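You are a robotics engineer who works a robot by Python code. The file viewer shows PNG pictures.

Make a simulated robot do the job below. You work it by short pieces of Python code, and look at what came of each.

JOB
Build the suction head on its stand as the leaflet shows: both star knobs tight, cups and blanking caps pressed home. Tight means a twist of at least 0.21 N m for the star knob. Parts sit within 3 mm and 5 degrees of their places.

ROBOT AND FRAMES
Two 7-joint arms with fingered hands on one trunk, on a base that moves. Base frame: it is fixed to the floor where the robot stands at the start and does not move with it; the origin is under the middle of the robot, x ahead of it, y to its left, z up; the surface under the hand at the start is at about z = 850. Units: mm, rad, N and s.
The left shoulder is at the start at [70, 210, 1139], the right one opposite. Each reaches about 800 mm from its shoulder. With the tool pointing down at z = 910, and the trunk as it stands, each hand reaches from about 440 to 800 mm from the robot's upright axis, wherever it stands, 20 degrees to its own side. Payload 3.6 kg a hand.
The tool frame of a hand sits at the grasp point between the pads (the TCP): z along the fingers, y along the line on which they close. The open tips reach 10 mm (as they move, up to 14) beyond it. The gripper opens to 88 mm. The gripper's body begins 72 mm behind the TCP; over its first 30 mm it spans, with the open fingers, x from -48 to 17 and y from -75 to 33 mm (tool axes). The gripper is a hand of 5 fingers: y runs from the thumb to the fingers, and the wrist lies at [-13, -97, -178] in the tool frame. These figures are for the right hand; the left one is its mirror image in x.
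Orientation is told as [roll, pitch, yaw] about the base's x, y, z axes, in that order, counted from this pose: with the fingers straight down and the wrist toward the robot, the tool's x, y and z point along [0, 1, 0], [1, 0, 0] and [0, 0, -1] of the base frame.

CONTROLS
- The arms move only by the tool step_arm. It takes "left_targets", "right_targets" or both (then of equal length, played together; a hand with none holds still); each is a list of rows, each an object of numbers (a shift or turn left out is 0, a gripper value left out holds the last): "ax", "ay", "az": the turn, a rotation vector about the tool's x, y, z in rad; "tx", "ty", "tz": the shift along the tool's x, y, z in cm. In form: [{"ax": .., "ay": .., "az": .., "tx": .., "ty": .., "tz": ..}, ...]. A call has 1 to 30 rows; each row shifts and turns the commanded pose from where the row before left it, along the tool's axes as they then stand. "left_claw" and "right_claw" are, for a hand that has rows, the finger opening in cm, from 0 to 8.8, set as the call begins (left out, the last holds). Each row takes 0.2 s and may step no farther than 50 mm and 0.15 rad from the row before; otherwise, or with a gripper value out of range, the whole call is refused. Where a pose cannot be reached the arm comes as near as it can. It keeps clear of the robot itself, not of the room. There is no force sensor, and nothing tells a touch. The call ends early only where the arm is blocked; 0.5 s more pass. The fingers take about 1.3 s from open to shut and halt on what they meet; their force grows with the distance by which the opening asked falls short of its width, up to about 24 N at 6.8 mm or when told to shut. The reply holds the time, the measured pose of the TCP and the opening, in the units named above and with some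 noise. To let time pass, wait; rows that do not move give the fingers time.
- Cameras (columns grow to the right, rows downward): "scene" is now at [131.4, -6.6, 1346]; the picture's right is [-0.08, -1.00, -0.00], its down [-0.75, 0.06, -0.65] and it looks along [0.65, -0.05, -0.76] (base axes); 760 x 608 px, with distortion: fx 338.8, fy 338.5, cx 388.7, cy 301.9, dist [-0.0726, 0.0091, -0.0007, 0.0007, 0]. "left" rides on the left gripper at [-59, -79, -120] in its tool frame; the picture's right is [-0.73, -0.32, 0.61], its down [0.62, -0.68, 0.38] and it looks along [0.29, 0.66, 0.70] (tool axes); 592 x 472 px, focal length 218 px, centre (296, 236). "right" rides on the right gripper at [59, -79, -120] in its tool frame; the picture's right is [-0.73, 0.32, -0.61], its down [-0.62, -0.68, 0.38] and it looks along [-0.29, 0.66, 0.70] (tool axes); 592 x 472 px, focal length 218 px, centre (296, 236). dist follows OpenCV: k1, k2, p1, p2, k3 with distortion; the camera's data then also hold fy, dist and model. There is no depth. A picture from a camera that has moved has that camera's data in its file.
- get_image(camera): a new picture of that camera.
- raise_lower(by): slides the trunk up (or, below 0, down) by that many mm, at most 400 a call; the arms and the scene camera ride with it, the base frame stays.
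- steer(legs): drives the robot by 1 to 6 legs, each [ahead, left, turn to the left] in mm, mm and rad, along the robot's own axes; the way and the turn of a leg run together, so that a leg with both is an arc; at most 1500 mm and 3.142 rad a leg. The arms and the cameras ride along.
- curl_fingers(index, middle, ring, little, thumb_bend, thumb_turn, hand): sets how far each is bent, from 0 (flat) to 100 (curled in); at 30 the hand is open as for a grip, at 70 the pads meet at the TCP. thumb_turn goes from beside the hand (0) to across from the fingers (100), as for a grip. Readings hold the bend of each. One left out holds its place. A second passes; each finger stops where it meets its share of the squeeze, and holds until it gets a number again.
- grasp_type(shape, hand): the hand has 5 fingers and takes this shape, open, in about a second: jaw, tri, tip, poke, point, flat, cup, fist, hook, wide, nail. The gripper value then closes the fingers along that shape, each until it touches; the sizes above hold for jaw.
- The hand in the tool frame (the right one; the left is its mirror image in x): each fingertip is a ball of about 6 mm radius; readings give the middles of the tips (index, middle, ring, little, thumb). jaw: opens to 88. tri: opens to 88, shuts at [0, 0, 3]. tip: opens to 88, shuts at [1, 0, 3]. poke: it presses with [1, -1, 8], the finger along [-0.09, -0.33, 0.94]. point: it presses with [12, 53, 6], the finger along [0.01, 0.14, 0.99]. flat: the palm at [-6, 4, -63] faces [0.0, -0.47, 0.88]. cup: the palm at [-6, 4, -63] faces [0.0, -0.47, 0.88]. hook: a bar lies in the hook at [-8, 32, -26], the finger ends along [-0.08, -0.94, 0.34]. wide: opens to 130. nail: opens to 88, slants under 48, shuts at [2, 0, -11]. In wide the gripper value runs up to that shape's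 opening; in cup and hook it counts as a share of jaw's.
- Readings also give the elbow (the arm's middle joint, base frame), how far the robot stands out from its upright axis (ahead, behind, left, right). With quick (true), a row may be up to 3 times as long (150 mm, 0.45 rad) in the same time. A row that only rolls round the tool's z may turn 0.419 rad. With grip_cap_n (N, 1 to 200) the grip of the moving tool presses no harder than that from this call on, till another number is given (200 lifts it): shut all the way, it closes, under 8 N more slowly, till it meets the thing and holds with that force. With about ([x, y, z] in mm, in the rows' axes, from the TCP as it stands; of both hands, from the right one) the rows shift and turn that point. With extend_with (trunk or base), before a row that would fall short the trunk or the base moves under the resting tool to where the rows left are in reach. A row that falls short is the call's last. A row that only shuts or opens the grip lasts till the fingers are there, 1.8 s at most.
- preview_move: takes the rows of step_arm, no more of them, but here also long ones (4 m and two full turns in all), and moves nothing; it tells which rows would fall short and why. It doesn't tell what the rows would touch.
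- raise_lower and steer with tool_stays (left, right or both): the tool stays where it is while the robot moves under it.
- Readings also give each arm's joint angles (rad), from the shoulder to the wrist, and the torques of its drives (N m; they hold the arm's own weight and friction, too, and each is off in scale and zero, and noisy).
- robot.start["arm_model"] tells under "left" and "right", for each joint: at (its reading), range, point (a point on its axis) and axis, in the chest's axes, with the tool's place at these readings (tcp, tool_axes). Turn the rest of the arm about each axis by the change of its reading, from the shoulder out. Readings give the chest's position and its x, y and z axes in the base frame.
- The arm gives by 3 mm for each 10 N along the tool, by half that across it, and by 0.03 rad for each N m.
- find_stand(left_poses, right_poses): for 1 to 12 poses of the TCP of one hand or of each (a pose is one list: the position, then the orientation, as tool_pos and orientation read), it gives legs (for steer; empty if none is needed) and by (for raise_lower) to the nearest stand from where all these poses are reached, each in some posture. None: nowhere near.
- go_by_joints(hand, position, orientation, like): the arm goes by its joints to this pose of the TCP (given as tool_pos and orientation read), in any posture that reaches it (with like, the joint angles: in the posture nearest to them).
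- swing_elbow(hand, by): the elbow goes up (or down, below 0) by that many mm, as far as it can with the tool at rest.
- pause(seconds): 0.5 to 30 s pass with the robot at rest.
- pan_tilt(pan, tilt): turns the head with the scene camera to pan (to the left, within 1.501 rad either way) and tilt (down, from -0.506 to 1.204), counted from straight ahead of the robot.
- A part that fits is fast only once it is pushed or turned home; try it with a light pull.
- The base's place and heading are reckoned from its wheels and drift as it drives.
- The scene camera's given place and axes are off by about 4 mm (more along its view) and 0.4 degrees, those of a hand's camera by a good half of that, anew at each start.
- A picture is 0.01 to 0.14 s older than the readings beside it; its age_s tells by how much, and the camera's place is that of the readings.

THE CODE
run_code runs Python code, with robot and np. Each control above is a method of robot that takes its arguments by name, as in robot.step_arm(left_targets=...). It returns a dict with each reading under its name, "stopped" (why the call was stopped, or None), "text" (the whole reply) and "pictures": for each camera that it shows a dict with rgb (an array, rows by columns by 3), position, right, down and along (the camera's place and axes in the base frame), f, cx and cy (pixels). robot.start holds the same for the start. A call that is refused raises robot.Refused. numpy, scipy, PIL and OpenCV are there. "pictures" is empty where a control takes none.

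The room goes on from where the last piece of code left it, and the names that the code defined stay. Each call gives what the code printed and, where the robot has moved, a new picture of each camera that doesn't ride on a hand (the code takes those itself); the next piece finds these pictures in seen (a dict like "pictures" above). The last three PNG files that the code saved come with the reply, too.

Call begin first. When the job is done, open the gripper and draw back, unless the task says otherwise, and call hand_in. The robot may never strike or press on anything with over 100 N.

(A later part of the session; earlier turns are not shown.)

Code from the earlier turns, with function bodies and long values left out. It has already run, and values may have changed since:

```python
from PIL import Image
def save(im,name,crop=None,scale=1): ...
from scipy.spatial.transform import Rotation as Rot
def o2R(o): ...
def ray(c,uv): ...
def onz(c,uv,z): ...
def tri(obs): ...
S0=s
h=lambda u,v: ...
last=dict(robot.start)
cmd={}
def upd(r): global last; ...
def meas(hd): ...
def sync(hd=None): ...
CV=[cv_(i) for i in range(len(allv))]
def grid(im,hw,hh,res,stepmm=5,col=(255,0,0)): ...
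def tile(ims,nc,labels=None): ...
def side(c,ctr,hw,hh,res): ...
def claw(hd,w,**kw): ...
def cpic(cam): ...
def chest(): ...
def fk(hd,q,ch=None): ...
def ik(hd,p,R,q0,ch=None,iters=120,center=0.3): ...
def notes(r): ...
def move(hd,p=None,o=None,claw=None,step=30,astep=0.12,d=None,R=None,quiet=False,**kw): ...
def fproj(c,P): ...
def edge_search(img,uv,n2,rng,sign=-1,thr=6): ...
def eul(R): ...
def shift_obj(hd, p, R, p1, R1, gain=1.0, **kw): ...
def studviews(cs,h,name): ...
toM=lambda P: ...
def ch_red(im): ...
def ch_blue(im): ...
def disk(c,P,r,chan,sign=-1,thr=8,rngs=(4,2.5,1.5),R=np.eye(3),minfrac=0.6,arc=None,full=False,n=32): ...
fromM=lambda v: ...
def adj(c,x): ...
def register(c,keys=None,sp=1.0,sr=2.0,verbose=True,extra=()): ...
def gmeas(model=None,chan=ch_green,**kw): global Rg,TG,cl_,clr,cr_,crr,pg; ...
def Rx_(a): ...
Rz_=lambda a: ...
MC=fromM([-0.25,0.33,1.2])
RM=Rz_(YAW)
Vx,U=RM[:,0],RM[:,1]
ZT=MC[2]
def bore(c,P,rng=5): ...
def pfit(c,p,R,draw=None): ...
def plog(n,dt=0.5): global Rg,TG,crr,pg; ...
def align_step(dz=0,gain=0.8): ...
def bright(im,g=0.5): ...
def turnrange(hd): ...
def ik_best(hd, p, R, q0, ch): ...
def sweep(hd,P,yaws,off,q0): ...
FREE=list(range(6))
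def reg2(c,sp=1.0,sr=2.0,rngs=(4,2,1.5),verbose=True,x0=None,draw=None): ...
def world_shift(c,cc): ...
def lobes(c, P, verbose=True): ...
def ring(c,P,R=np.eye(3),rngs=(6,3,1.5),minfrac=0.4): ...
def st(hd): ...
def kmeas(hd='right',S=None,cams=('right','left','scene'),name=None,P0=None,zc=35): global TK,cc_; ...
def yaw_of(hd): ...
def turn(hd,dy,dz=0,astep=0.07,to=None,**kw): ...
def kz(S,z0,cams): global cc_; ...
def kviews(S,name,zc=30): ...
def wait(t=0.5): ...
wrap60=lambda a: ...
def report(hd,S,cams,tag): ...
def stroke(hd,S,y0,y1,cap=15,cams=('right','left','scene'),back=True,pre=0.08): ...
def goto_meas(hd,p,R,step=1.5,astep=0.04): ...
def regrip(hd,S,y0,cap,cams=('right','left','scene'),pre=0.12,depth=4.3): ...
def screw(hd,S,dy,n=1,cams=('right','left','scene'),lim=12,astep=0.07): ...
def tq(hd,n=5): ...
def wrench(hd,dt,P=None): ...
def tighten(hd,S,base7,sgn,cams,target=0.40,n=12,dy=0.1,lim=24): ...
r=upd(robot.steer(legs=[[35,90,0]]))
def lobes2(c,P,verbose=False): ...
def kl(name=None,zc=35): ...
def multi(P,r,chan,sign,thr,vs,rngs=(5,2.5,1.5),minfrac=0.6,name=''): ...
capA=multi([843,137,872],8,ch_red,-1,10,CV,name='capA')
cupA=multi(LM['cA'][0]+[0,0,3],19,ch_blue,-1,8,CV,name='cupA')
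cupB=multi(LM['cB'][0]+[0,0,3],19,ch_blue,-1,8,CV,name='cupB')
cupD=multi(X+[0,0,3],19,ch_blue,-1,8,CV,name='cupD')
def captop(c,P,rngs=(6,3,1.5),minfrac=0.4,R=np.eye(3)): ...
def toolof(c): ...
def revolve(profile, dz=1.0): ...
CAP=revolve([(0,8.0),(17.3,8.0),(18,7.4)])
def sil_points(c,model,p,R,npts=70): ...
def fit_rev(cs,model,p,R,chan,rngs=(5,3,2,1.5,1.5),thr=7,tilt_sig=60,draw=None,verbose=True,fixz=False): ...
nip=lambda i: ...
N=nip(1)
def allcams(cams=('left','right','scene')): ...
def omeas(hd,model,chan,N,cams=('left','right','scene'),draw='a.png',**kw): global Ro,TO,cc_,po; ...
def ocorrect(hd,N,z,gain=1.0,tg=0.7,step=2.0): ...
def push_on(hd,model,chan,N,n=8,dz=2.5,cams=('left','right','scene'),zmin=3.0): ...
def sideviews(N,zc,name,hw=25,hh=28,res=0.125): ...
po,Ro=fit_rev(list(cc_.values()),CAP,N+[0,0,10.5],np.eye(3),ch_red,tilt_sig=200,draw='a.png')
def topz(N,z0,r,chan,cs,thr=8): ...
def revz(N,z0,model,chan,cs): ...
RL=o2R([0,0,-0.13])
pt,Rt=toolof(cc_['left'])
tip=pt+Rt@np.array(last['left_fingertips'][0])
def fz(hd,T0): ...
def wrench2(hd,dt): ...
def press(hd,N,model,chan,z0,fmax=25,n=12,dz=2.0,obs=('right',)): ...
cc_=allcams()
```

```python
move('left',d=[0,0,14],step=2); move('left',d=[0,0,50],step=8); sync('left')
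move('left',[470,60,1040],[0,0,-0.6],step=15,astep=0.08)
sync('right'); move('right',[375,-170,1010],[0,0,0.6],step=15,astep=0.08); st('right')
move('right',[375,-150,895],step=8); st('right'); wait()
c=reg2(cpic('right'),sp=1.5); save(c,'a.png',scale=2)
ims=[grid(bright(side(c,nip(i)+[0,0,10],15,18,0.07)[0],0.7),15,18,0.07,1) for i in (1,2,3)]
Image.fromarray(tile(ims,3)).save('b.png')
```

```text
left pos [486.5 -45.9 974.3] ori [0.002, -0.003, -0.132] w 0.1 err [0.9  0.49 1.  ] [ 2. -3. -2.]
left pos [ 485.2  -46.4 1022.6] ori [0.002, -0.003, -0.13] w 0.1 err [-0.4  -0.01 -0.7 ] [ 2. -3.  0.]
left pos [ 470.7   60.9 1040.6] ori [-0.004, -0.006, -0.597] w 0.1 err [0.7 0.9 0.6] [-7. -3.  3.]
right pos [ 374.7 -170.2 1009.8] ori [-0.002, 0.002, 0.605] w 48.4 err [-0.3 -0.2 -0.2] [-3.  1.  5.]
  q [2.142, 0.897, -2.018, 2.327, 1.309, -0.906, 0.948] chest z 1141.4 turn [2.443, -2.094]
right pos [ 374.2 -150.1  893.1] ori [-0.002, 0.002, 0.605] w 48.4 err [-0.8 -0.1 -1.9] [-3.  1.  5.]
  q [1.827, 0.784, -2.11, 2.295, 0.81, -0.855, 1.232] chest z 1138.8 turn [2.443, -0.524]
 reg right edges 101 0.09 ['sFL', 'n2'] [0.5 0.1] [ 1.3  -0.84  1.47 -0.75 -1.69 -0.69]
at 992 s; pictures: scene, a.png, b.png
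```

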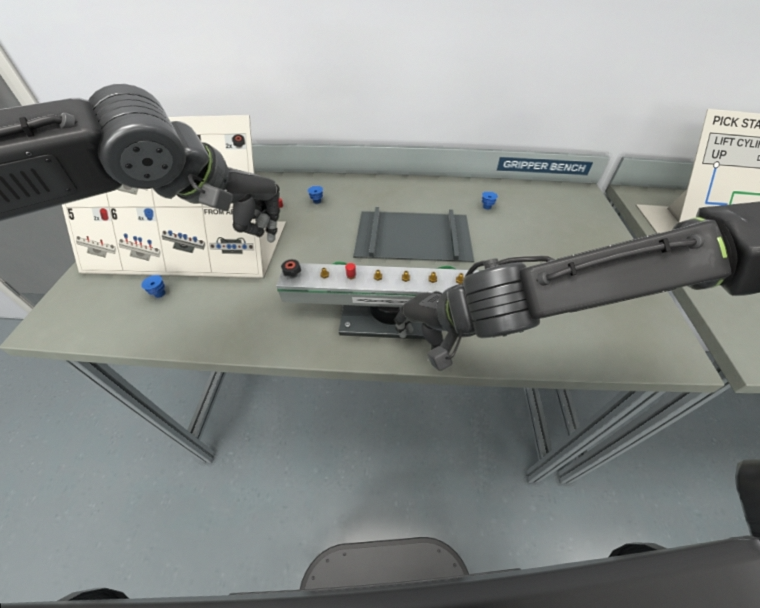

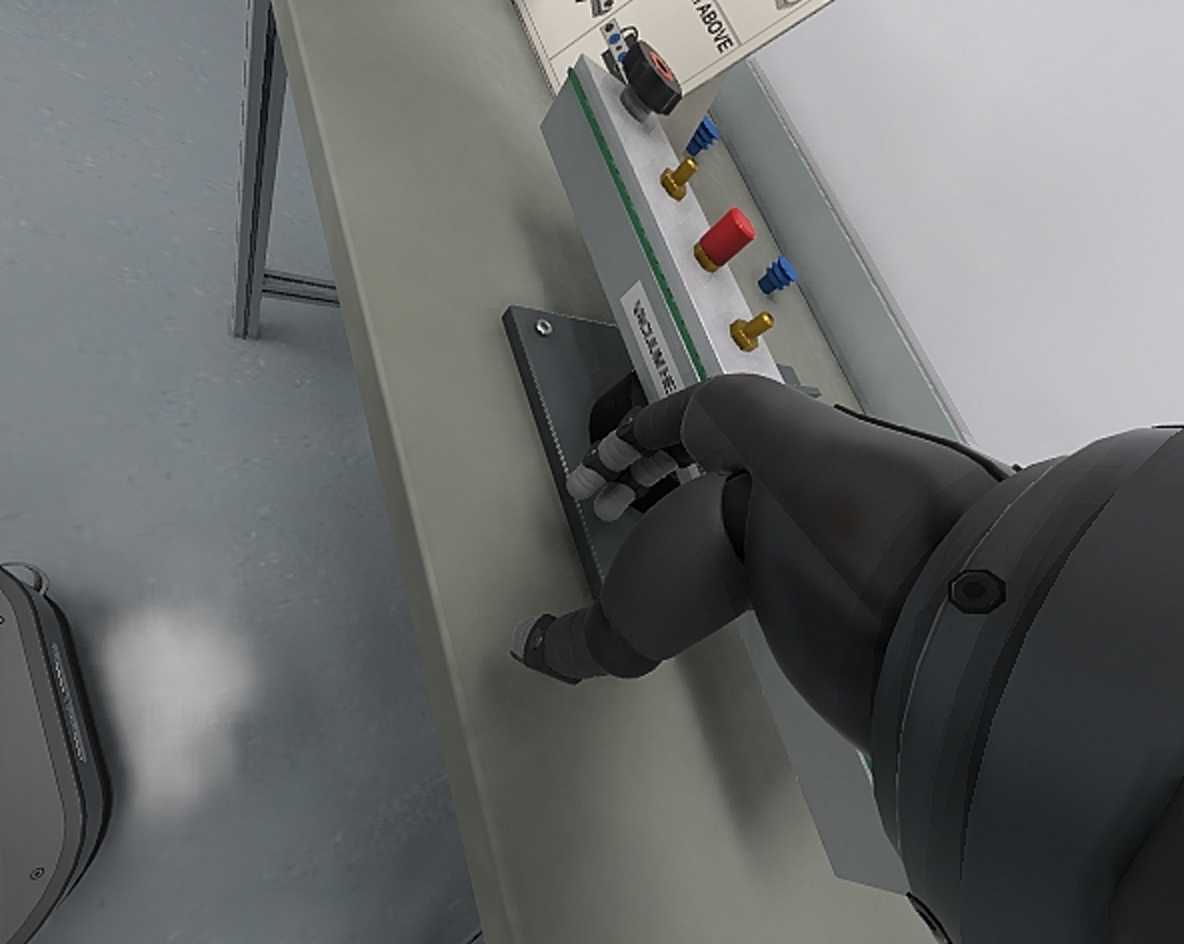

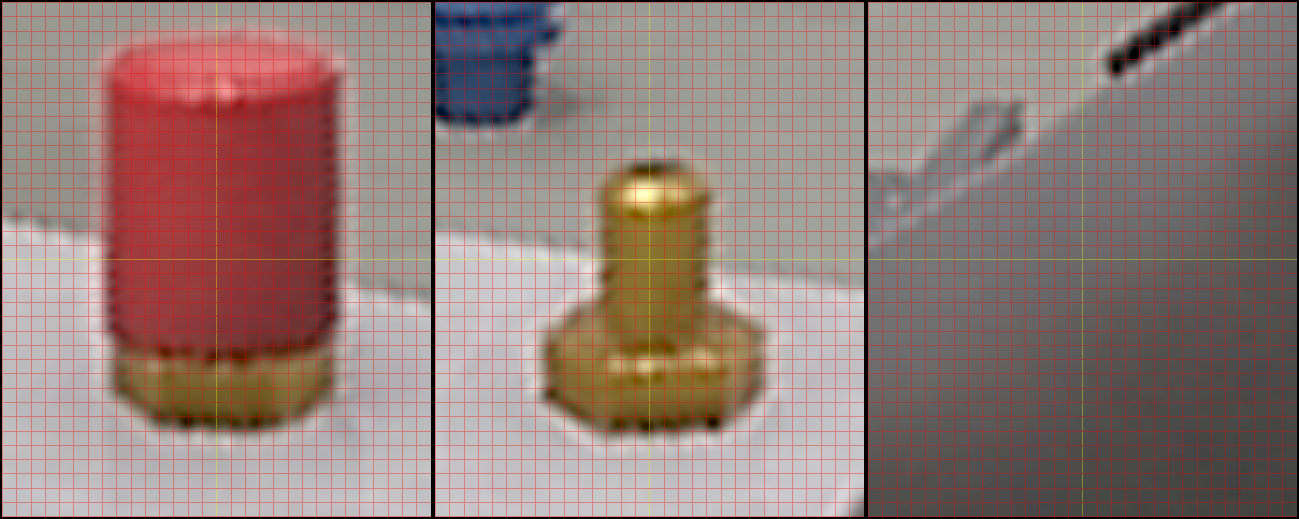

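```python
upd(robot.grasp_type(shape='tip',hand='left')); claw('left',34)
RL=o2R([0,0,-0.4])
move('left',[N[0],N[1],1010],R=RL,step=12,astep=0.06)
goto_meas('left',N+[0.3,1,42],RL,step=4)
c=reg2(cpic('left'),sp=1.5,verbose=False); e=N+[0,0,23.3-3.5]-toolof(c)[0]; print(e); move('left',d=e,step=3)
c=reg2(cpic('left'),sp=1.5,verbose=False); pt,Rt=toolof(c); print(Rt.T@(N+[0,0,23.3]-pt),last['left_fingertips'])
claw('left',0,grip_cap_n=4); wait(2); T0=tq('left',2).mean(0); print(last['left_fingertips'])
ims=[]
for i in range(4):
    c=reg2(cpic('right'),sp=1.5,verbose=False); ims.append(grid(bright(side(c,N+[0,0,14],15,20,0.09)[0],0.7),15,20,0.09,5))
    if i<3: move('left',d=[0,0,1.2],step=0.6,quiet=True); print(fz('left',T0)@RM,meas('left')[0][2]-N[2])
Image.fromarray(tile(ims,4)).save('b.png')
```

```text
left pos [ 484.2  -48.9 1009.5] ori [0.001, 0.001, -0.402] w 30.7 err [-1.23 -0.15 -0.5 ] [ 1.  1. -2.]
[ -1.15  -1.82 -22.4 ]
left pos [485.4 -49.8 960. ] ori [-0.008, -0.004, -0.4] w 30.7 err [-0.41 -0.39  0.6 ] [-8. -0. -2.]
[ 0.98 -0.16 -2.28] [[-0.1, 23.1, 3.7], [6.8, -2.3, -40.0], [21.4, -6.2, -45.8], [31.0, -7.8, -52.4], [0.4, -22.8, 2.1]]
[[-0.9, 10.2, 3.4], [6.5, -2.5, -46.4], [21.1, -4.9, -51.6], [30.8, -5.9, -57.1], [0.7, -14.3, 3.5]]
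[ 0.68 -0.1   0.98] 21.199999999999932
[ 0.72 -0.9   2.28] 20.999999999999886
[0.75 0.11 3.07] 23.09999999999991
at 1011 s; pictures: scene, b.png
```

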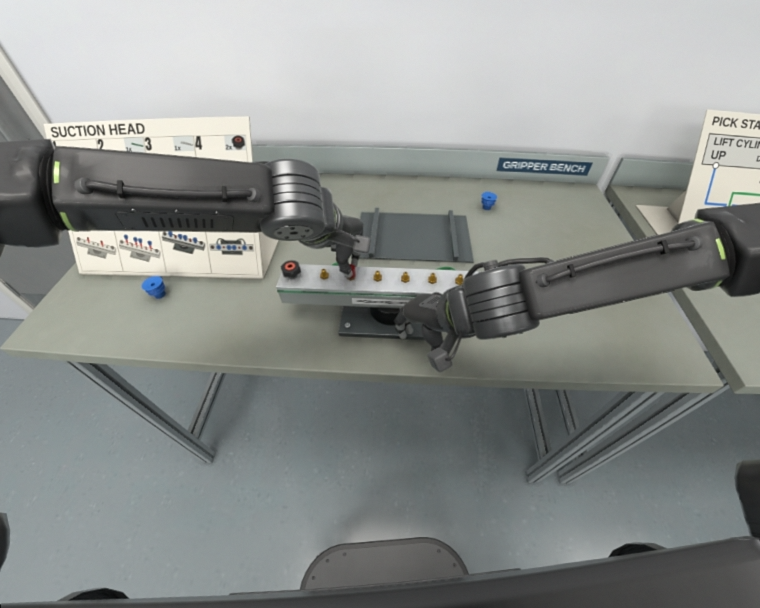

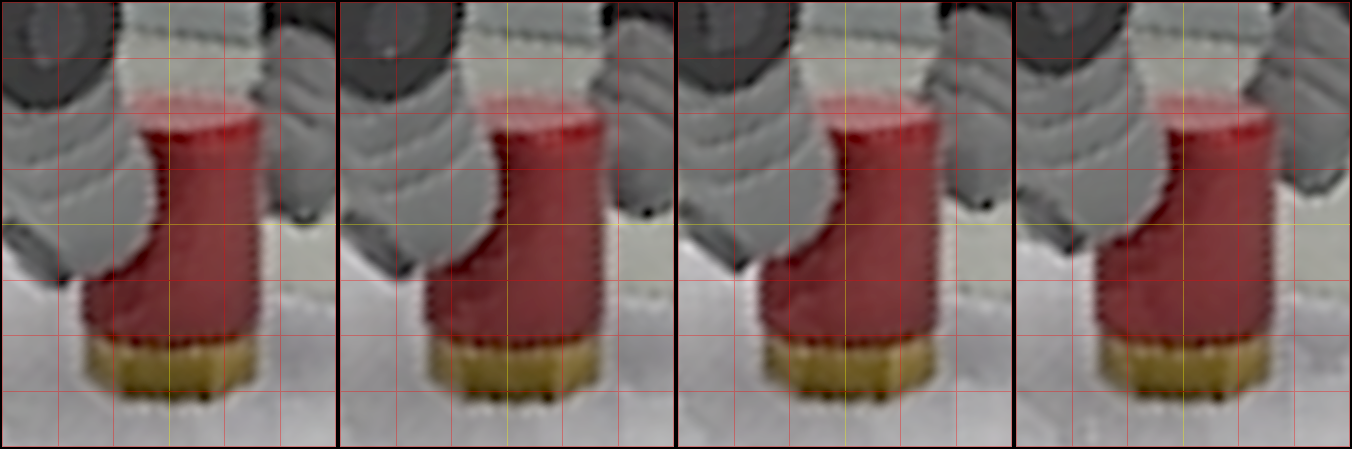

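```python
claw('left',32); wait(); move('left',d=[0,0,60],step=6); sync('left')
FREE.remove(1)
move('left',[400,130,1060],[0,0,-0.6],step=15,astep=0.08)
move('right',d=[-10,-10,130],step=10); sync('right')
move('right',[420,-330,1040],[0,0,1.75],step=15,astep=0.08); st('right')
move('right',R=Rot.from_rotvec([0,0.45,0]).as_matrix()@cmd['right'][1],astep=0.06); wait()
cb=cpic('right'); save(cb,'c.png',scale=2)
r=upd(robot.pan_tilt(pan=1.35,tilt=0.75)); s1=r['pictures']['scene']
r=upd(robot.pan_tilt(pan=-1.35,tilt=0.75)); s2=r['pictures']['scene']
save(np.hstack([s1['rgb'],s2['rgb']]),'a.png')
r=upd(robot.pan_tilt(pan=-0.075,tilt=0.857))
```

```text
left pos [ 487.2  -49.8 1025.1] ori [-0.009, -0.003, -0.403] w 30.7 err [ 1.39 -0.39  2.1 ] [-8.  1. -5.]
left pos [ 396.5  131.2 1059. ] ori [0.002, 0.005, -0.597] w 30.7 err [-3.5  1.2 -1. ] [4. 3. 3.]
right pos [ 364.8 -159.3 1024.8] ori [-0.002, 0.002, 0.607] w 48.4 err [-0.2  0.7 -0.2] [-3.  1.  7.]
right pos [ 419.1 -332.9 1039.4] ori [-0.001, 0.0, 1.749] w 48.4 err [-0.9 -2.9 -0.6] [ 0. -1. -1.]
  q [1.984, 1.07, -1.897, 1.588, 2.382, -1.415, -1.299] chest z 1141.0 turn [2.967, -0.175]
NOTE ['right hand out of reach, approached as far as the arm can: row 5 (row 5: joint 3, 5, 6 at its end (1 is at the shoulder); short by 1.0 mm and 0.052 rad)']
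right pos [ 418.7 -329.3 1038.1] ori [0.184, -0.036, 1.739] w 48.4 err [0. 0. 0.] [0. 0. 0.]
Traceback (most recent call last):
  File "code106", line 7, in <module>
    move('right',R=Rot.from_rotvec([0,0.45,0]).as_matrix()@cmd['right'][1],astep=0.06); wait()
    ~~~~^^^^^^^^^^^^^^^^^^^^^^^^^^^^^^^^^^^^^^^^^^^^^^^^^^^^^^^^^^^^^^^^^^^^^^^^^^^^^^
  File "code19", line 23, in move
    sync(hd); show(hd); raise Short(str(r.get('stopped'))+str(nt))
                        ^^^^^^^^^^^^^^^^^^^^^^^^^^^^^^^^^^^^^^^^^^
Short: None['right hand out of reach, approached as far as the arm can: row 5 (row 5: joint 3, 5, 6 at its end (1 is at the shoulder); short by 1.0 mm and 0.052 rad)']
at 1028 s; pictures: scene
```

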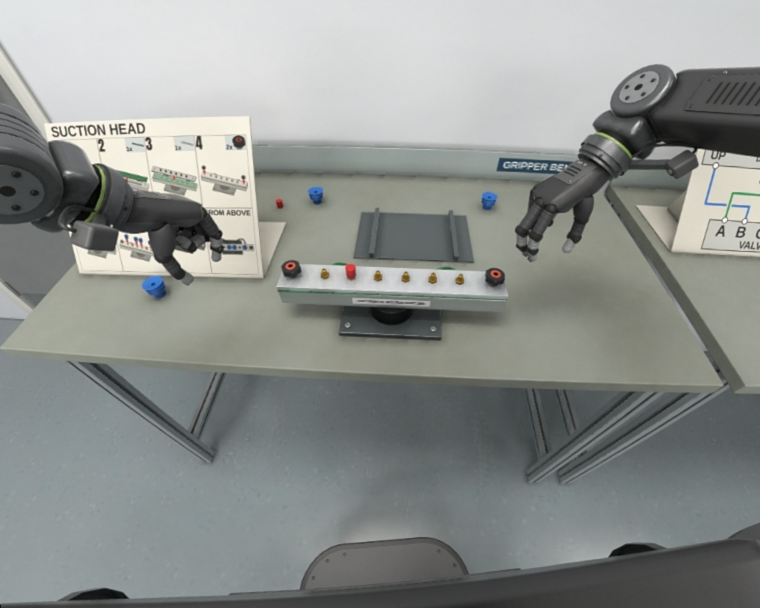

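```python
wait(); cb=cpic('right'); save(cb,'c.png',scale=2)
move('right',[420,-330,1040],[0,0,1.0],astep=0.06)
r=upd(robot.pan_tilt(pan=1.35,tilt=0.75)); s1=r['pictures']['scene']
r=upd(robot.pan_tilt(pan=-1.35,tilt=0.75)); s2=r['pictures']['scene']
save(np.hstack([s1['rgb'],s2['rgb']]),'a.png')
r=upd(robot.pan_tilt(pan=-0.075,tilt=0.857)); print(last['stands out'])
```

```text
right pos [ 421.5 -330.8 1040.9] ori [0.005, 0.0, 0.999] w 48.4 err [ 1.5 -0.8  0.9] [ 3.  4. -1.]
Traceback (most recent call last):
  File "code107", line 4, in <module>
    r=upd(robot.pan_tilt(pan=1.35,tilt=0.75)); s1=r['pictures']['scene']
                                                  ~~~~~~~~~~~~~^^^^^^^^^
KeyError: 'scene'
at 1034 s; pictures: scene, c.png
```

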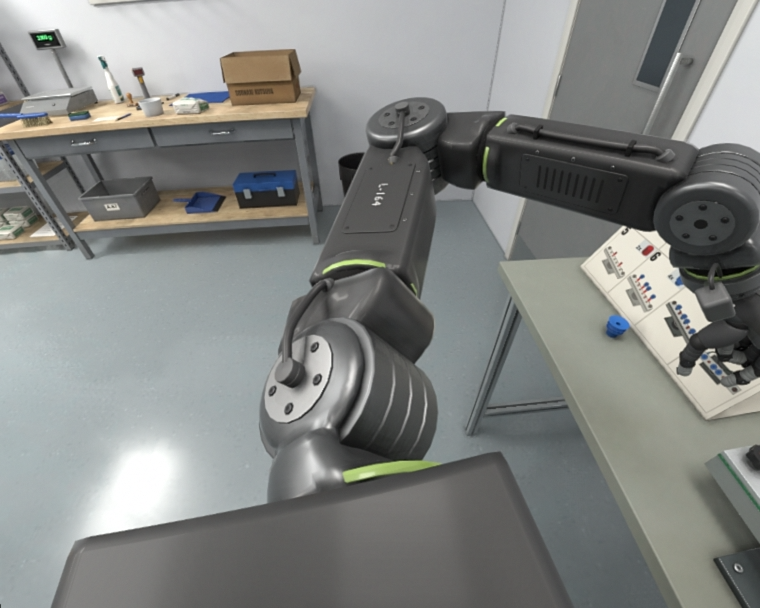

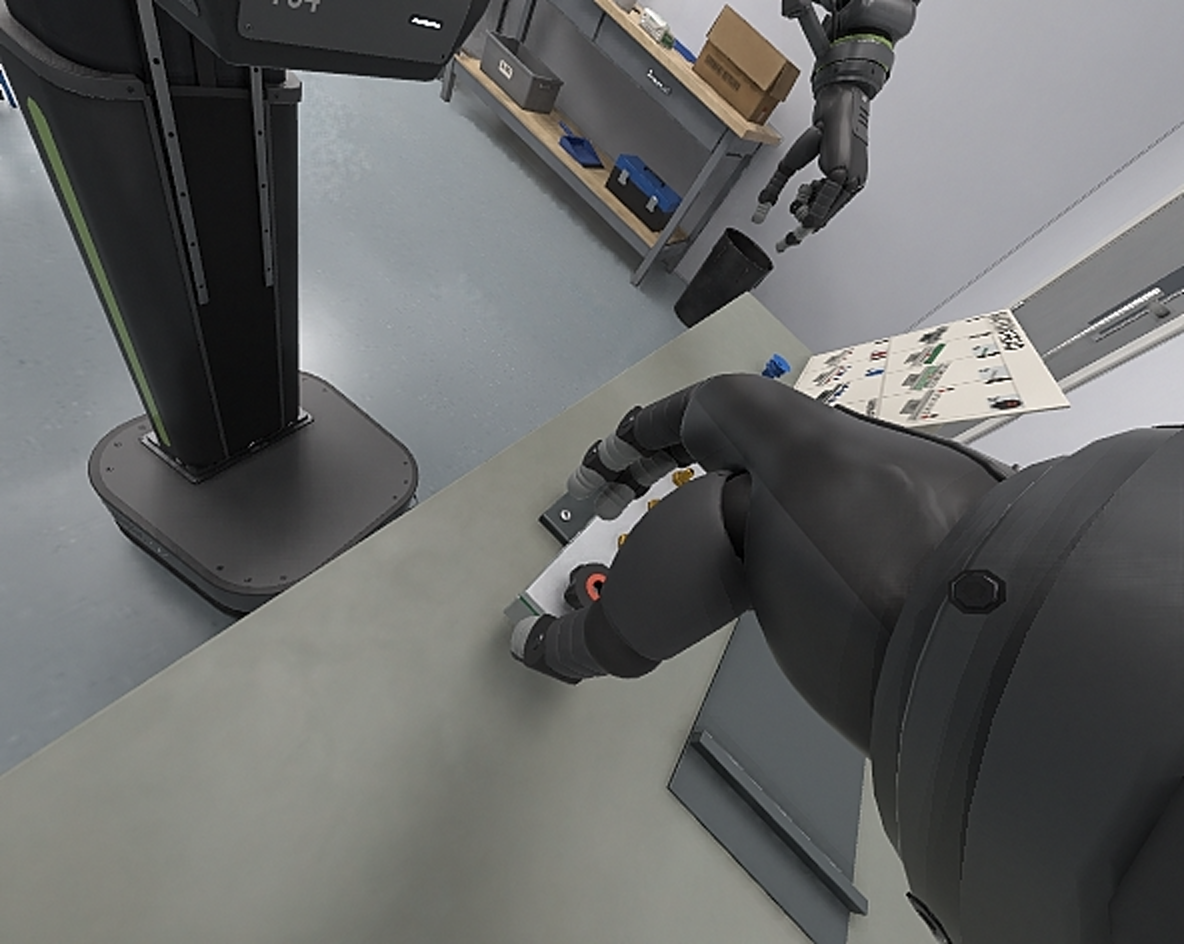

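```python
upd(robot.pan_tilt(pan=-0.075,tilt=0.857))
rp=np.array([*last['robot x, y, heading'][:2],0])
for z in (120,160,200):
    print(z,[ (onz(cb,h(*uv),z)-rp).round(0) for uv in [(197,482),(313,418),(140,440),(250,593),(416,470),(90,465),(330,560)]])
# column's top front corners, assumed straight above the foot corners
for uv,xy in (((150,95),None),((300,85),None)):
    print([(onz(cb,h(*uv),z)-rp).round(0) for z in (800,850,900)])
for uv in ((440,78),(235,62),(485,5)):
    print(uv,[(onz(cb,h(*uv),z)-rp).round(0) for z in (950,1000,1040)])
print(last['stands out'])
for y in (-400,0,300): print('edge',y,toM(onz(S0,(380,400),851)),toM(onz(S0,(750,416),851)))
print('splash foot',toM(tri([(CV[15],h(500,133)),(CV[15],h(500,133))])[0]) if 0 else toM(onz(CV[15],h(560,200),851)),toM(onz(CV[15],h(650,345),851)))
```

```text
120 [array([-123.,  -85.,  120.]), array([-126.,  190.,  120.]), array([-262.,  -91.,  120.]), array([ 131., -178.,  120.]), array([140., 262., 120.]), array([-257., -177.,  120.]), array([180., -42., 120.])]
160 [array([-101.,  -95.,  160.]), array([-104.,  169.,  160.]), array([-235., -101.,  160.]), array([ 143., -184.,  160.]), array([152., 238., 160.]), array([-229., -184.,  160.]), array([191., -53., 160.])]
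200 [array([ -79., -105.,  200.]), array([-82., 148., 200.]), array([-207., -110.,  200.]), array([ 155., -191.,  200.]), array([164., 215., 200.]), array([-202., -190.,  200.]), array([201., -65., 200.])]
[array([-180.,   16.,  800.]), array([-93., -34., 850.]), array([ -6., -84., 900.])]
[array([-215.,  233.,  800.]), array([-123.,  153.,  850.]), array([-32.,  74., 900.])]
(440, 78) [array([ 29., 208., 950.]), array([ 127.,   79., 1000.]), array([ 206.,  -24., 1040.])]
(235, 62) [array([ 35., -42., 950.]), array([ 132., -113., 1000.]), array([ 210., -170., 1040.])]
(485, 5) [array([-204.,  592.,  950.]), array([ -52.,  374., 1000.]), array([  70.,  200., 1040.])]
[530.0, 267.0, 556.0, 559.0]
edge -400 [-130.99   89.92  -77.4 ] [-139.73 -503.1   -77.4 ]
edge 0 [-130.99   89.92  -77.4 ] [-139.73 -503.1   -77.4 ]
edge 300 [-130.99   89.92  -77.4 ] [-139.73 -503.1   -77.4 ]
splash foot [539.2  357.05 -77.4 ] [558.39 143.91 -77.4 ]
at 1036 s; pictures: scene
```

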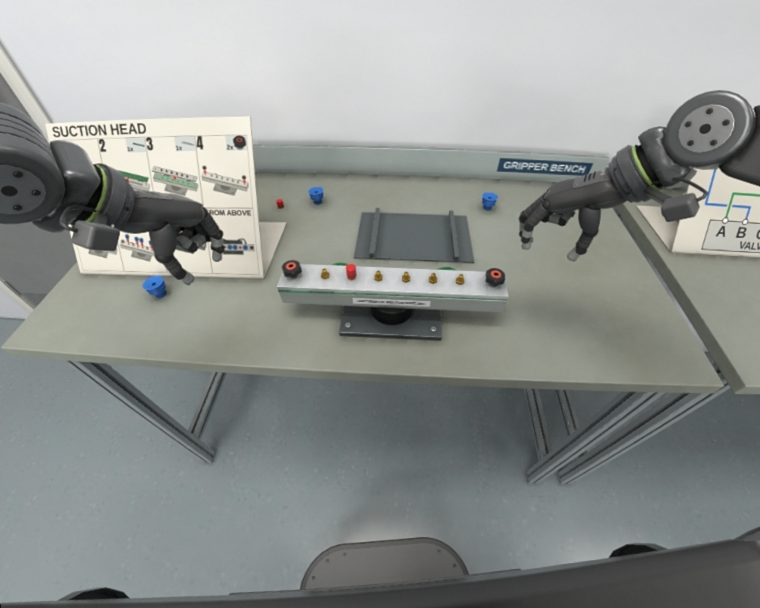

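```python
from scipy.spatial import cKDTree
ob=[]
for t in np.linspace(0,1,40):
    for u in np.arange(266,700,8): ob.append(fromM([73+147*t,u,854+261*t-ZT]))
    for u in np.arange(345,620,8): ob.append(fromM([255-40*t,u,857+258*t-ZT]))
    for s_ in np.linspace(0,1,15): ob.append(fromM([(73+147*t)*(1-s_)+(255-40*t)*s_,345,855+260*t-ZT]))
for u in np.arange(-700,700,15):
    for z in np.arange(850,1500,15): ob.append(fromM([535,u,z-ZT]))
OB=cKDTree(np.array(ob))
def spheres(hd,q,ch):
    p,R,J=fk(hd,q,ch); sh,el,wr,w7=J[1][0],J[3][0],J[5][0],J[6][0]; m=1 if hd=='right' else -1; S=[]
    for t in np.linspace(0,1,8): S.append((sh+(el-sh)*t,60,'upper')); S.append((el+(wr-el)*t,50,'fore'))
    for v,r,n in (((-13,-97,-178),50,'wrist'),((-13,-65,-135),42,'wrist'),((-13,-35,-95),40,'palm'),((-13,5,-70),36,'palm'),((0,40,-45),22,'fing'),((0,42,-10),18,'fing'),((0,-38,-45),20,'thumb'),((0,-40,-5),12,'thumb'),((57,-80,-128),30,'cam'),((-30,0,-45),20,'fing')):
        S.append((p+R@(np.array(v)*[m,1,1]),r,n))
    return S
def clearance(hd,q,ch):
    S=spheres(hd,q,ch); d=OB.query(np.array([s[0] for s in S]))[0]-np.array([s[1] for s in S]); i=d.argmin(); return round(d[i]),S[i][2]
def chof(x,y,th,dz=0): return (np.array([x,y,1140+dz]),Rz_(th))
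tg={'capA':capA+[0,0,-3],'cupA':cupA+[0,0,-10],'cupD':cupD+[0,0,-10],'cupB':cupB+[0,0,-10]}
for stand in ((260,-40,0.5,50),(270,0,0.6,50),(250,0,0.8,50),(300,60,0.3,50)):
    ch=chof(*stand); print(stand)
    for nm,yaws in (('capA',(0.5,0.9)),('cupA',(0.5,)),('cupD',(0.8,1.1,1.4)),('cupB',(0,))):
        for y in yaws:
            q,e,mg,el=ik('right',tg[nm],o2R([0,0,y]),[1.8,0.7,-1.9,1.4,1.6,-0.9,0.4],ch,iters=50)
            print('  ',nm,y,q,round(e,1),'mg',round(mg,2),clearance('right',q,ch))
```

```text
(260, -40, 0.5, 50)
   capA 0.5 [ 1.48  0.56 -1.91  1.56  0.8  -0.94  1.38] 0.0 mg 0.47 (14, 'cam')
   capA 0.9 [ 1.41  0.65 -1.8   1.52  0.98 -0.72  0.79] 0.0 mg 0.7 (49, 'cam')
   cupA 0.5 [ 1.46  0.87 -1.87  1.78  0.76 -0.92  1.28] 0.0 mg 0.5 (74, 'cam')
   cupD 0.8 [ 1.4   0.19 -1.76  0.96  1.14 -0.75  0.71] 0.0 mg 0.59 (-19, 'cam')
   cupD 1.1 [ 1.38  0.2  -1.7   0.87  1.45 -0.68  0.13] 0.0 mg 0.61 (-6, 'cam')
   cupD 1.4 [ 1.34  0.15 -1.59  0.66  1.79 -0.77 -0.53] 0.0 mg 0.55 (14, 'cam')
   cupB 0 [ 1.3   1.99 -1.88  1.98  0.83 -0.53  0.97] 0.0 mg 0.53 (117, 'fing')
(270, 0, 0.6, 50)
   capA 0.5 [ 1.46  0.85 -1.91  1.81  0.7  -0.99  1.44] 0.0 mg 0.43 (14, 'cam')
   capA 0.9 [ 1.38  0.94 -1.79  1.76  0.87 -0.73  0.87] 0.0 mg 0.68 (49, 'cam')
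   cupA 0.5 [ 1.41  1.17 -1.83  1.97  0.69 -0.92  1.27] 0.0 mg 0.49 (74, 'cam')
   cupD 0.8 [ 1.44  0.52 -1.82  1.35  0.98 -0.78  0.95] 0.0 mg 0.63 (-19, 'cam')
   cupD 1.1 [ 1.41  0.55 -1.76  1.29  1.26 -0.66  0.41] 0.0 mg 0.75 (-6, 'cam')
   cupD 1.4 [ 1.37  0.53 -1.69  1.16  1.65 -0.67 -0.24] 0.0 mg 0.75 (14, 'cam')
   cupB 0 [ 1.26  2.19 -1.93  1.91  1.02 -0.35  0.74] 0.0 mg 0.38 (117, 'fing')
(250, 0, 0.8, 50)
   capA 0.5 [ 1.4   1.17 -1.84  1.9   0.66 -0.98  1.42] 0.0 mg 0.44 (14, 'cam')
   capA 0.9 [ 1.34  1.24 -1.77  1.85  0.86 -0.69  0.86] 0.0 mg 0.67 (49, 'cam')
   cupA 0.5 [ 1.32  1.48 -1.77  2.02  0.67 -0.86  1.26] 0.0 mg 0.49 (74, 'cam')
   cupD 0.8 [ 1.43  0.84 -1.8   1.5   0.93 -0.78  1.  ] 0.0 mg 0.63 (-19, 'cam')
   cupD 1.1 [ 1.4   0.87 -1.75  1.43  1.21 -0.64  0.46] 0.0 mg 0.77 (-6, 'cam')
   cupD 1.4 [ 1.37  0.86 -1.7   1.31  1.64 -0.63 -0.21] 0.0 mg 0.78 (14, 'cam')
   cupB 0 [ 1.1   2.32 -2.02  1.8   1.23 -0.11  0.64] 0.0 mg 0.25 (117, 'fing')
(300, 60, 0.3, 50)
   capA 0.5 [ 1.47  0.6  -1.92  1.78  0.71 -0.95  1.37] 0.0 mg 0.46 (14, 'cam')
   capA 0.9 [ 1.4   0.68 -1.81  1.72  0.93 -0.72  0.75] 0.0 mg 0.7 (49, 'cam')
   cupA 0.5 [ 1.44  0.91 -1.85  1.92  0.73 -0.89  1.18] 0.0 mg 0.53 (74, 'cam')
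   cupD 0.8 [ 1.43  0.26 -1.81  1.33  1.   -0.78  0.86] 0.0 mg 0.64 (-19, 'cam')
   cupD 1.1 [ 1.4   0.29 -1.76  1.25  1.3  -0.67  0.3 ] 0.0 mg 0.69 (-6, 'cam')
   cupD 1.4 [ 1.37  0.26 -1.69  1.12  1.68 -0.71 -0.34] 0.0 mg 0.67 (14, 'cam')
   cupB 0 [ 1.31  1.89 -1.84  1.81  1.21 -0.44  0.47] 0.0 mg 0.68 (117, 'fing')
at 1036 s; pictures: none, as the robot has not moved
```

```python
def go_stand(x,y,th,turn_first=True):
    bx,by,bth=last['robot x, y, heading']; legs=[]
    dth=th-bth; ref=th if turn_first else bth
    v=Rz_(-ref)@np.array([x-bx,y-by,0]); T=[0,0,float(dth)]; Lg=[float(v[0]),float(v[1]),0]
    legs=[T,Lg] if turn_first else [Lg,T]
    legs=[l for l in legs if abs(l[2])>0.01 or np.hypot(l[0],l[1])>3]
    r=upd(robot.steer(legs=legs)); print(notes(r),last['robot x, y, heading'],'chest',last['chest position']); sync(); return r
def rel2world(v):
    bx,by,bth=last['robot x, y, heading']; return np.array([bx,by,0])+Rz_(bth)@np.array(v,float)
sync()
upd(robot.grasp_type(shape='tip',hand='right')); claw('right',34)
move('right',rel2world([500,-230,1130]),[0,0,0.3],step=20,astep=0.08); st('right')
move('left',rel2world([450,250,1110]),[0,0,-0.3],step=20,astep=0.08); st('left')
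r=upd(robot.raise_lower(by=70)); sync(); print(last['chest position'],last['right_tool_pos'],last['left_tool_pos'],last['right_elbow'],last['left_elbow'])
go_stand(150,-20,0.65)
print(last['right_tool_pos'],last['left_tool_pos'])
upd(robot.pan_tilt(pan=-0.5,tilt=0.95))
```

```text
right pos [ 446.1 -297.5 1129.1] ori [-0.002, 0.008, 0.299] w 35.0 err [-0.76  0.1  -0.9 ] [-4.  7. -1.]
  q [2.456, 1.03, -2.107, 1.953, 1.709, -1.105, 0.592] chest z 1142.5 turn [1.396, -1.222]
left pos [ 394.4  182.4 1110.7] ori [-0.002, -0.003, -0.302] w 30.7 err [-1.5  0.1  0.7] [-3. -2. -2.]
  q [2.293, 1.281, -1.855, 2.159, 1.606, -1.255, 0.609] chest z 1142.5 turn [1.396, -1.222]
[-51.8, -70.4, 1212.9] [446.1, -296.1, 1198.4] [395.4, 182.8, 1179.6] [142.7, -532.8, 1342.7] [106.0, 424.3, 1286.2]
[] [146.4, -23.1, 0.626] chest [149.6, -24.0, 1212.2]
[687.0, 87.2, 1199.2] [365.8, 443.8, 1179.4]
at 1048 s; pictures: scene
```

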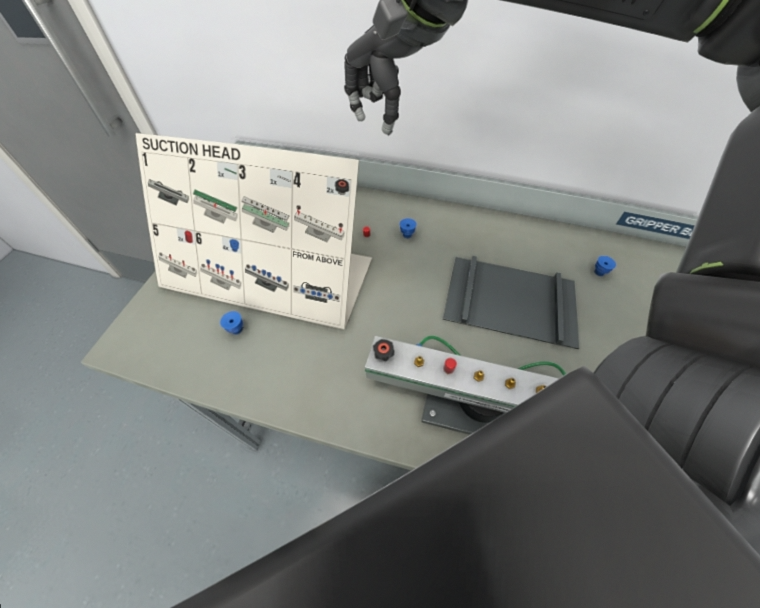

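```python
sc=cpic('scene'); a=reg2(sc,sp=8,sr=12,rngs=(10,6,3,2,1.5)); dR,W=world_shift(sc,a); print(eul(dR),W(MC)-MC,W(capA)-capA)
move('right',[800,10,1195],[0,0,0.95],step=15,astep=0.06); st('right')
print(clearance('right',last['right_joint angles'],chest()))
move('right',[815,20,1000],step=12); st('right'); wait()
print(clearance('right',last['right_joint angles'],chest()))
c=cpic('right'); cfar=c; save(c,'a.png',scale=2)
d=captop(c,capA,rngs=(10,5,2.5,1.5)); print(d and (d[1]-capA,d[2:]))
```

```text
reg scene edges 146 0.1 ['sFL', 'kLs', 'n0', 'n2', 'n3'] [0.5 0.3 0.8 1.2 0.7] [ 2.33 -0.42 -1.25 -0.88 -7.28 -2.58]
[-4.3 -1.5 -6.3] [-2.45 -2.95  2.11] [-0.76 -5.54  1.54]
right pos [ 799.5    7.6 1195.9] ori [0.003, -0.004, 0.947] w 35.0 err [-0.5 -2.4  0.9] [ 5.  0. -3.]
  q [2.358, 1.154, -2.091, 1.599, 1.826, -1.126, 0.08] chest z 1211.5 turn [1.396, -0.873]
(133, 'fing')
right pos [815.1  18.  999.4] ori [0.001, -0.004, 0.947] w 35.0 err [ 0.1 -2.  -0.6] [ 4. -2. -3.]
  q [1.944, 1.185, -2.159, 1.655, 1.6, -0.675, 0.147] chest z 1209.7 turn [1.92, -1.222]
(104, 'cam')
(array([ 0.12, -3.96,  0.  ]), (np.float64(8.259477581794526), np.float64(1.0)))
at 1055 s; pictures: scene, a.png
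```

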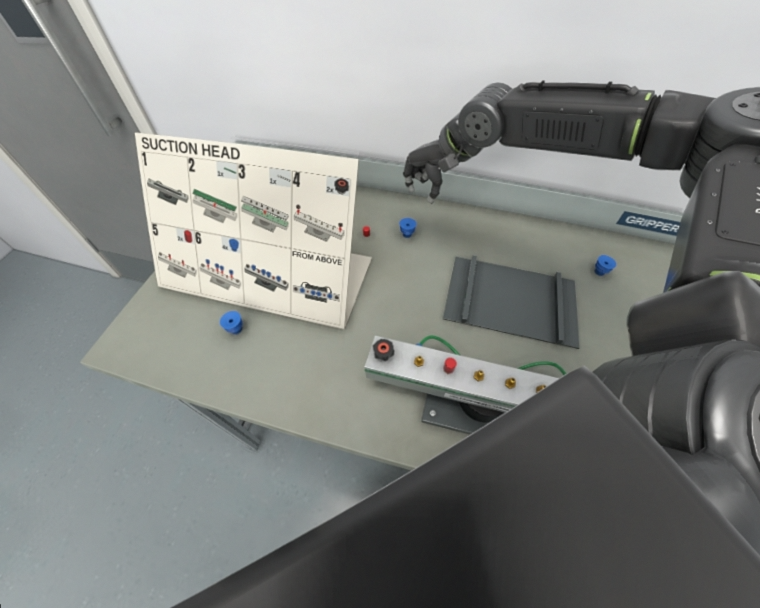

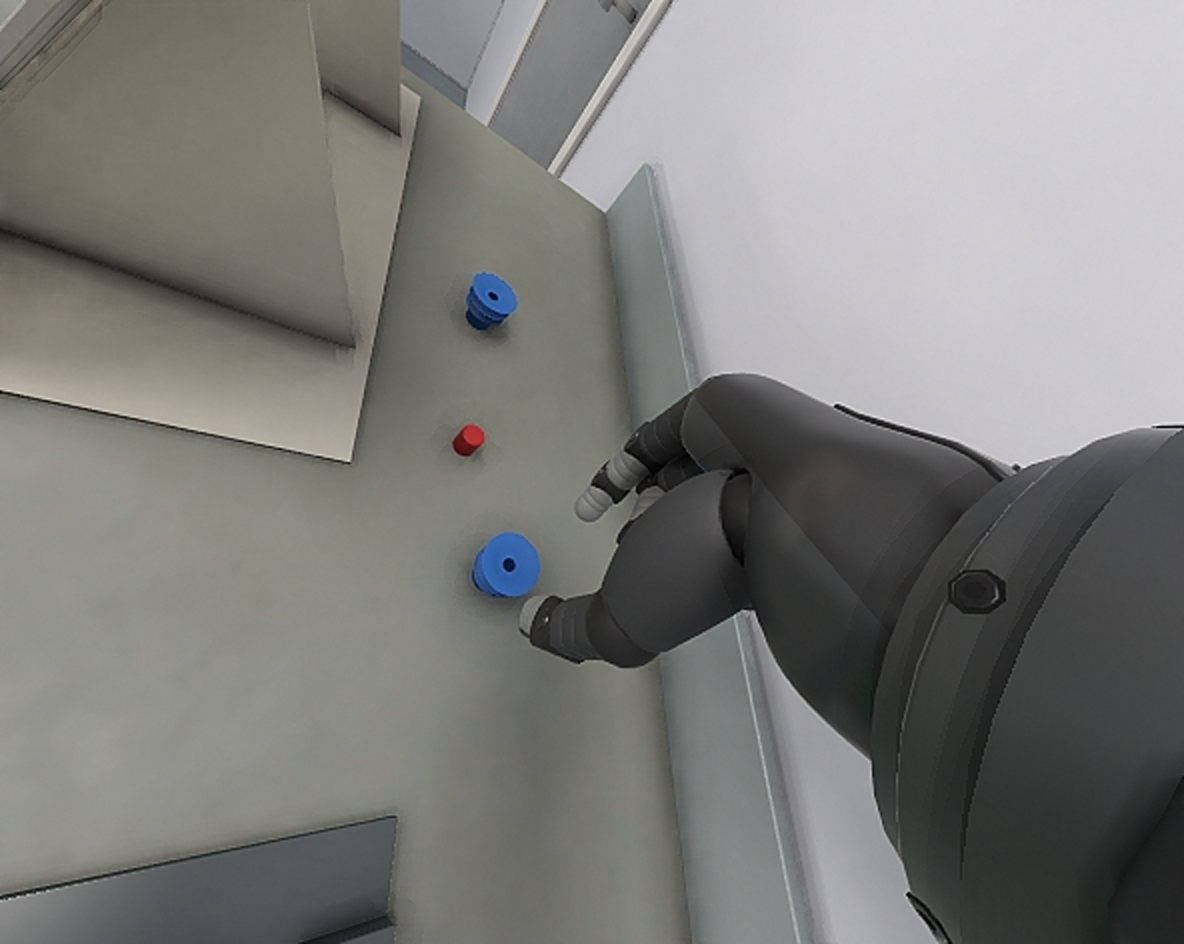

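```python
def onU(c,uv,u):
    o,v=ray(c,uv); t=(u-(o-MC)@U)/(v@U); return o+t*v
for uv in ((354,347),(331,170),(308,2)): P=onU(cfar,h(*uv),345); print(toM(P)[0],P[2])
capA_o=d[1].copy(); RF=o2R([0,0,1.0])
move('right',[capA_o[0],capA_o[1],960],R=RF,step=10); st('right'); print(clearance('right',last['right_joint angles'],chest()))
move('right',d=[0,0,-50],step=6); print(clearance('right',last['right_joint angles'],chest())); wait()
c=cpic('right'); d=captop(c,capA_o); pt,Rt=toolof(c); e=d[1]-pt; print(e,d[2:]); save(c,'a.png',scale=2); print(last['right_fingertips'])
```

```text
252.79812237410155 858.943242511308
220.7902902661837 969.9425647987699
205.08603268977046 1023.1219077810254
right pos [845.1 135.2 960.2] ori [0.003, 0.001, 0.999] w 35.0 err [-0.41 -0.77  0.2 ] [ 1.  3. -1.]
  q [1.693, 0.794, -2.035, 1.253, 1.749, -0.595, 0.051] chest z 1211.7 turn [1.92, -0.873]
(10, 'cam')
right pos [846.5 133.3 910. ] ori [0.001, -0.001, 0.999] w 35.0 err [ 0.99 -2.67  0.  ] [ 1.  0. -1.]
(33, 'cam')
[ -0.99   2.52 -38.69] (np.float64(8.248941427344853), np.float64(1.0))
[[-0.2, 22.6, 2.9], [-6.6, -2.2, -40.0], [-21.2, -4.8, -47.0], [-31.0, -7.2, -51.6], [0.4, -23.3, 3.6]]
at 1061 s; pictures: scene, a.png
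```

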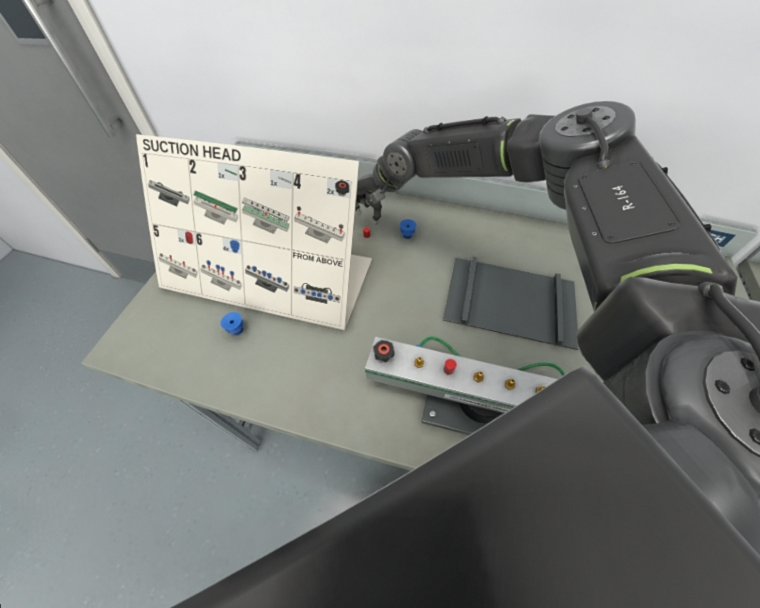

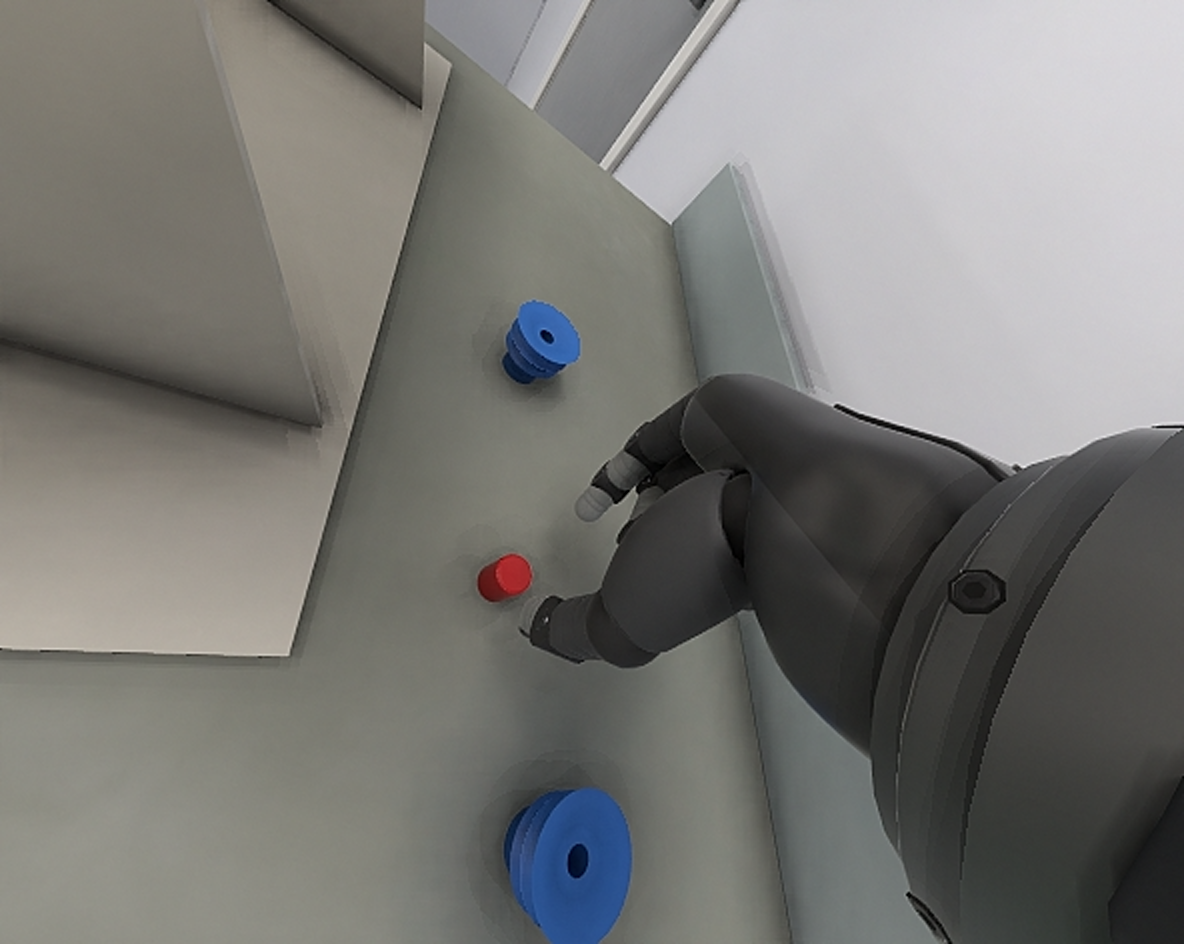

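```python
move('right',d=[e[0],e[1],e[2]+15],step=5)
c=cpic('right'); d=captop(c,capA_o); pt,Rt=toolof(c); e=d[1]-pt; print(e)
move('right',d=[e[0],e[1],e[2]-2.5],step=3)
c=cpic('right'); d=captop(c,capA_o); pt,Rt=toolof(c); off=Rt.T@(d[1]-pt); print(off,d[2:])
if abs(off[0])>0.7:
    move('right',d=Rt@[off[0],0,0]*0.8,step=1); c=cpic('right'); d=captop(c,capA_o); pt,Rt=toolof(c); off=Rt.T@(d[1]-pt); print(off)
i0=c['rgb'][215:335,235:355].copy()
claw('right',0,grip_cap_n=6); wait(1.5); print(last['right_width'],last['right_fingertips'])
move('right',d=[0,0,20],step=4); wait()
c=cpic('right'); save(np.hstack([i0,c['rgb'][215:335,235:355]]),'a.png',scale=6); print(last['right_width'],last['right_fingertips'])
```

```text
right pos [845.2 136.8 884. ] ori [0.003, -0.001, 0.999] w 35.0 err [ 0.68 -1.69 -2.31] [ 2.  2. -1.]
[ -0.91  -0.23 -15.6 ]
right pos [842.9 137.3 868.9] ori [0.002, -0.002, 1.001] w 35.0 err [-0.7  -0.97  0.69] [3. 1. 1.]
[-0.67  0.27 -2.97] (np.float64(8.231910827469639), np.float64(0.6875))
13.9 [[0.6, 12.9, 3.2], [-7.3, -1.8, -48.9], [-21.2, -4.0, -55.3], [-30.2, -5.0, -58.6], [0.3, -12.5, 2.0]]
right pos [843.7 137.1 888.2] ori [0.002, -0.001, 1.002] w 13.8 err [ 0.1  -1.17 -0.01] [2. 1. 2.]
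13.8 [[0.6, 12.9, 3.2], [-7.3, -1.8, -48.9], [-21.2, -4.0, -55.3], [-30.2, -5.0, -58.6], [0.3, -12.5, 2.0]]
at 1069 s; pictures: scene, a.png
```

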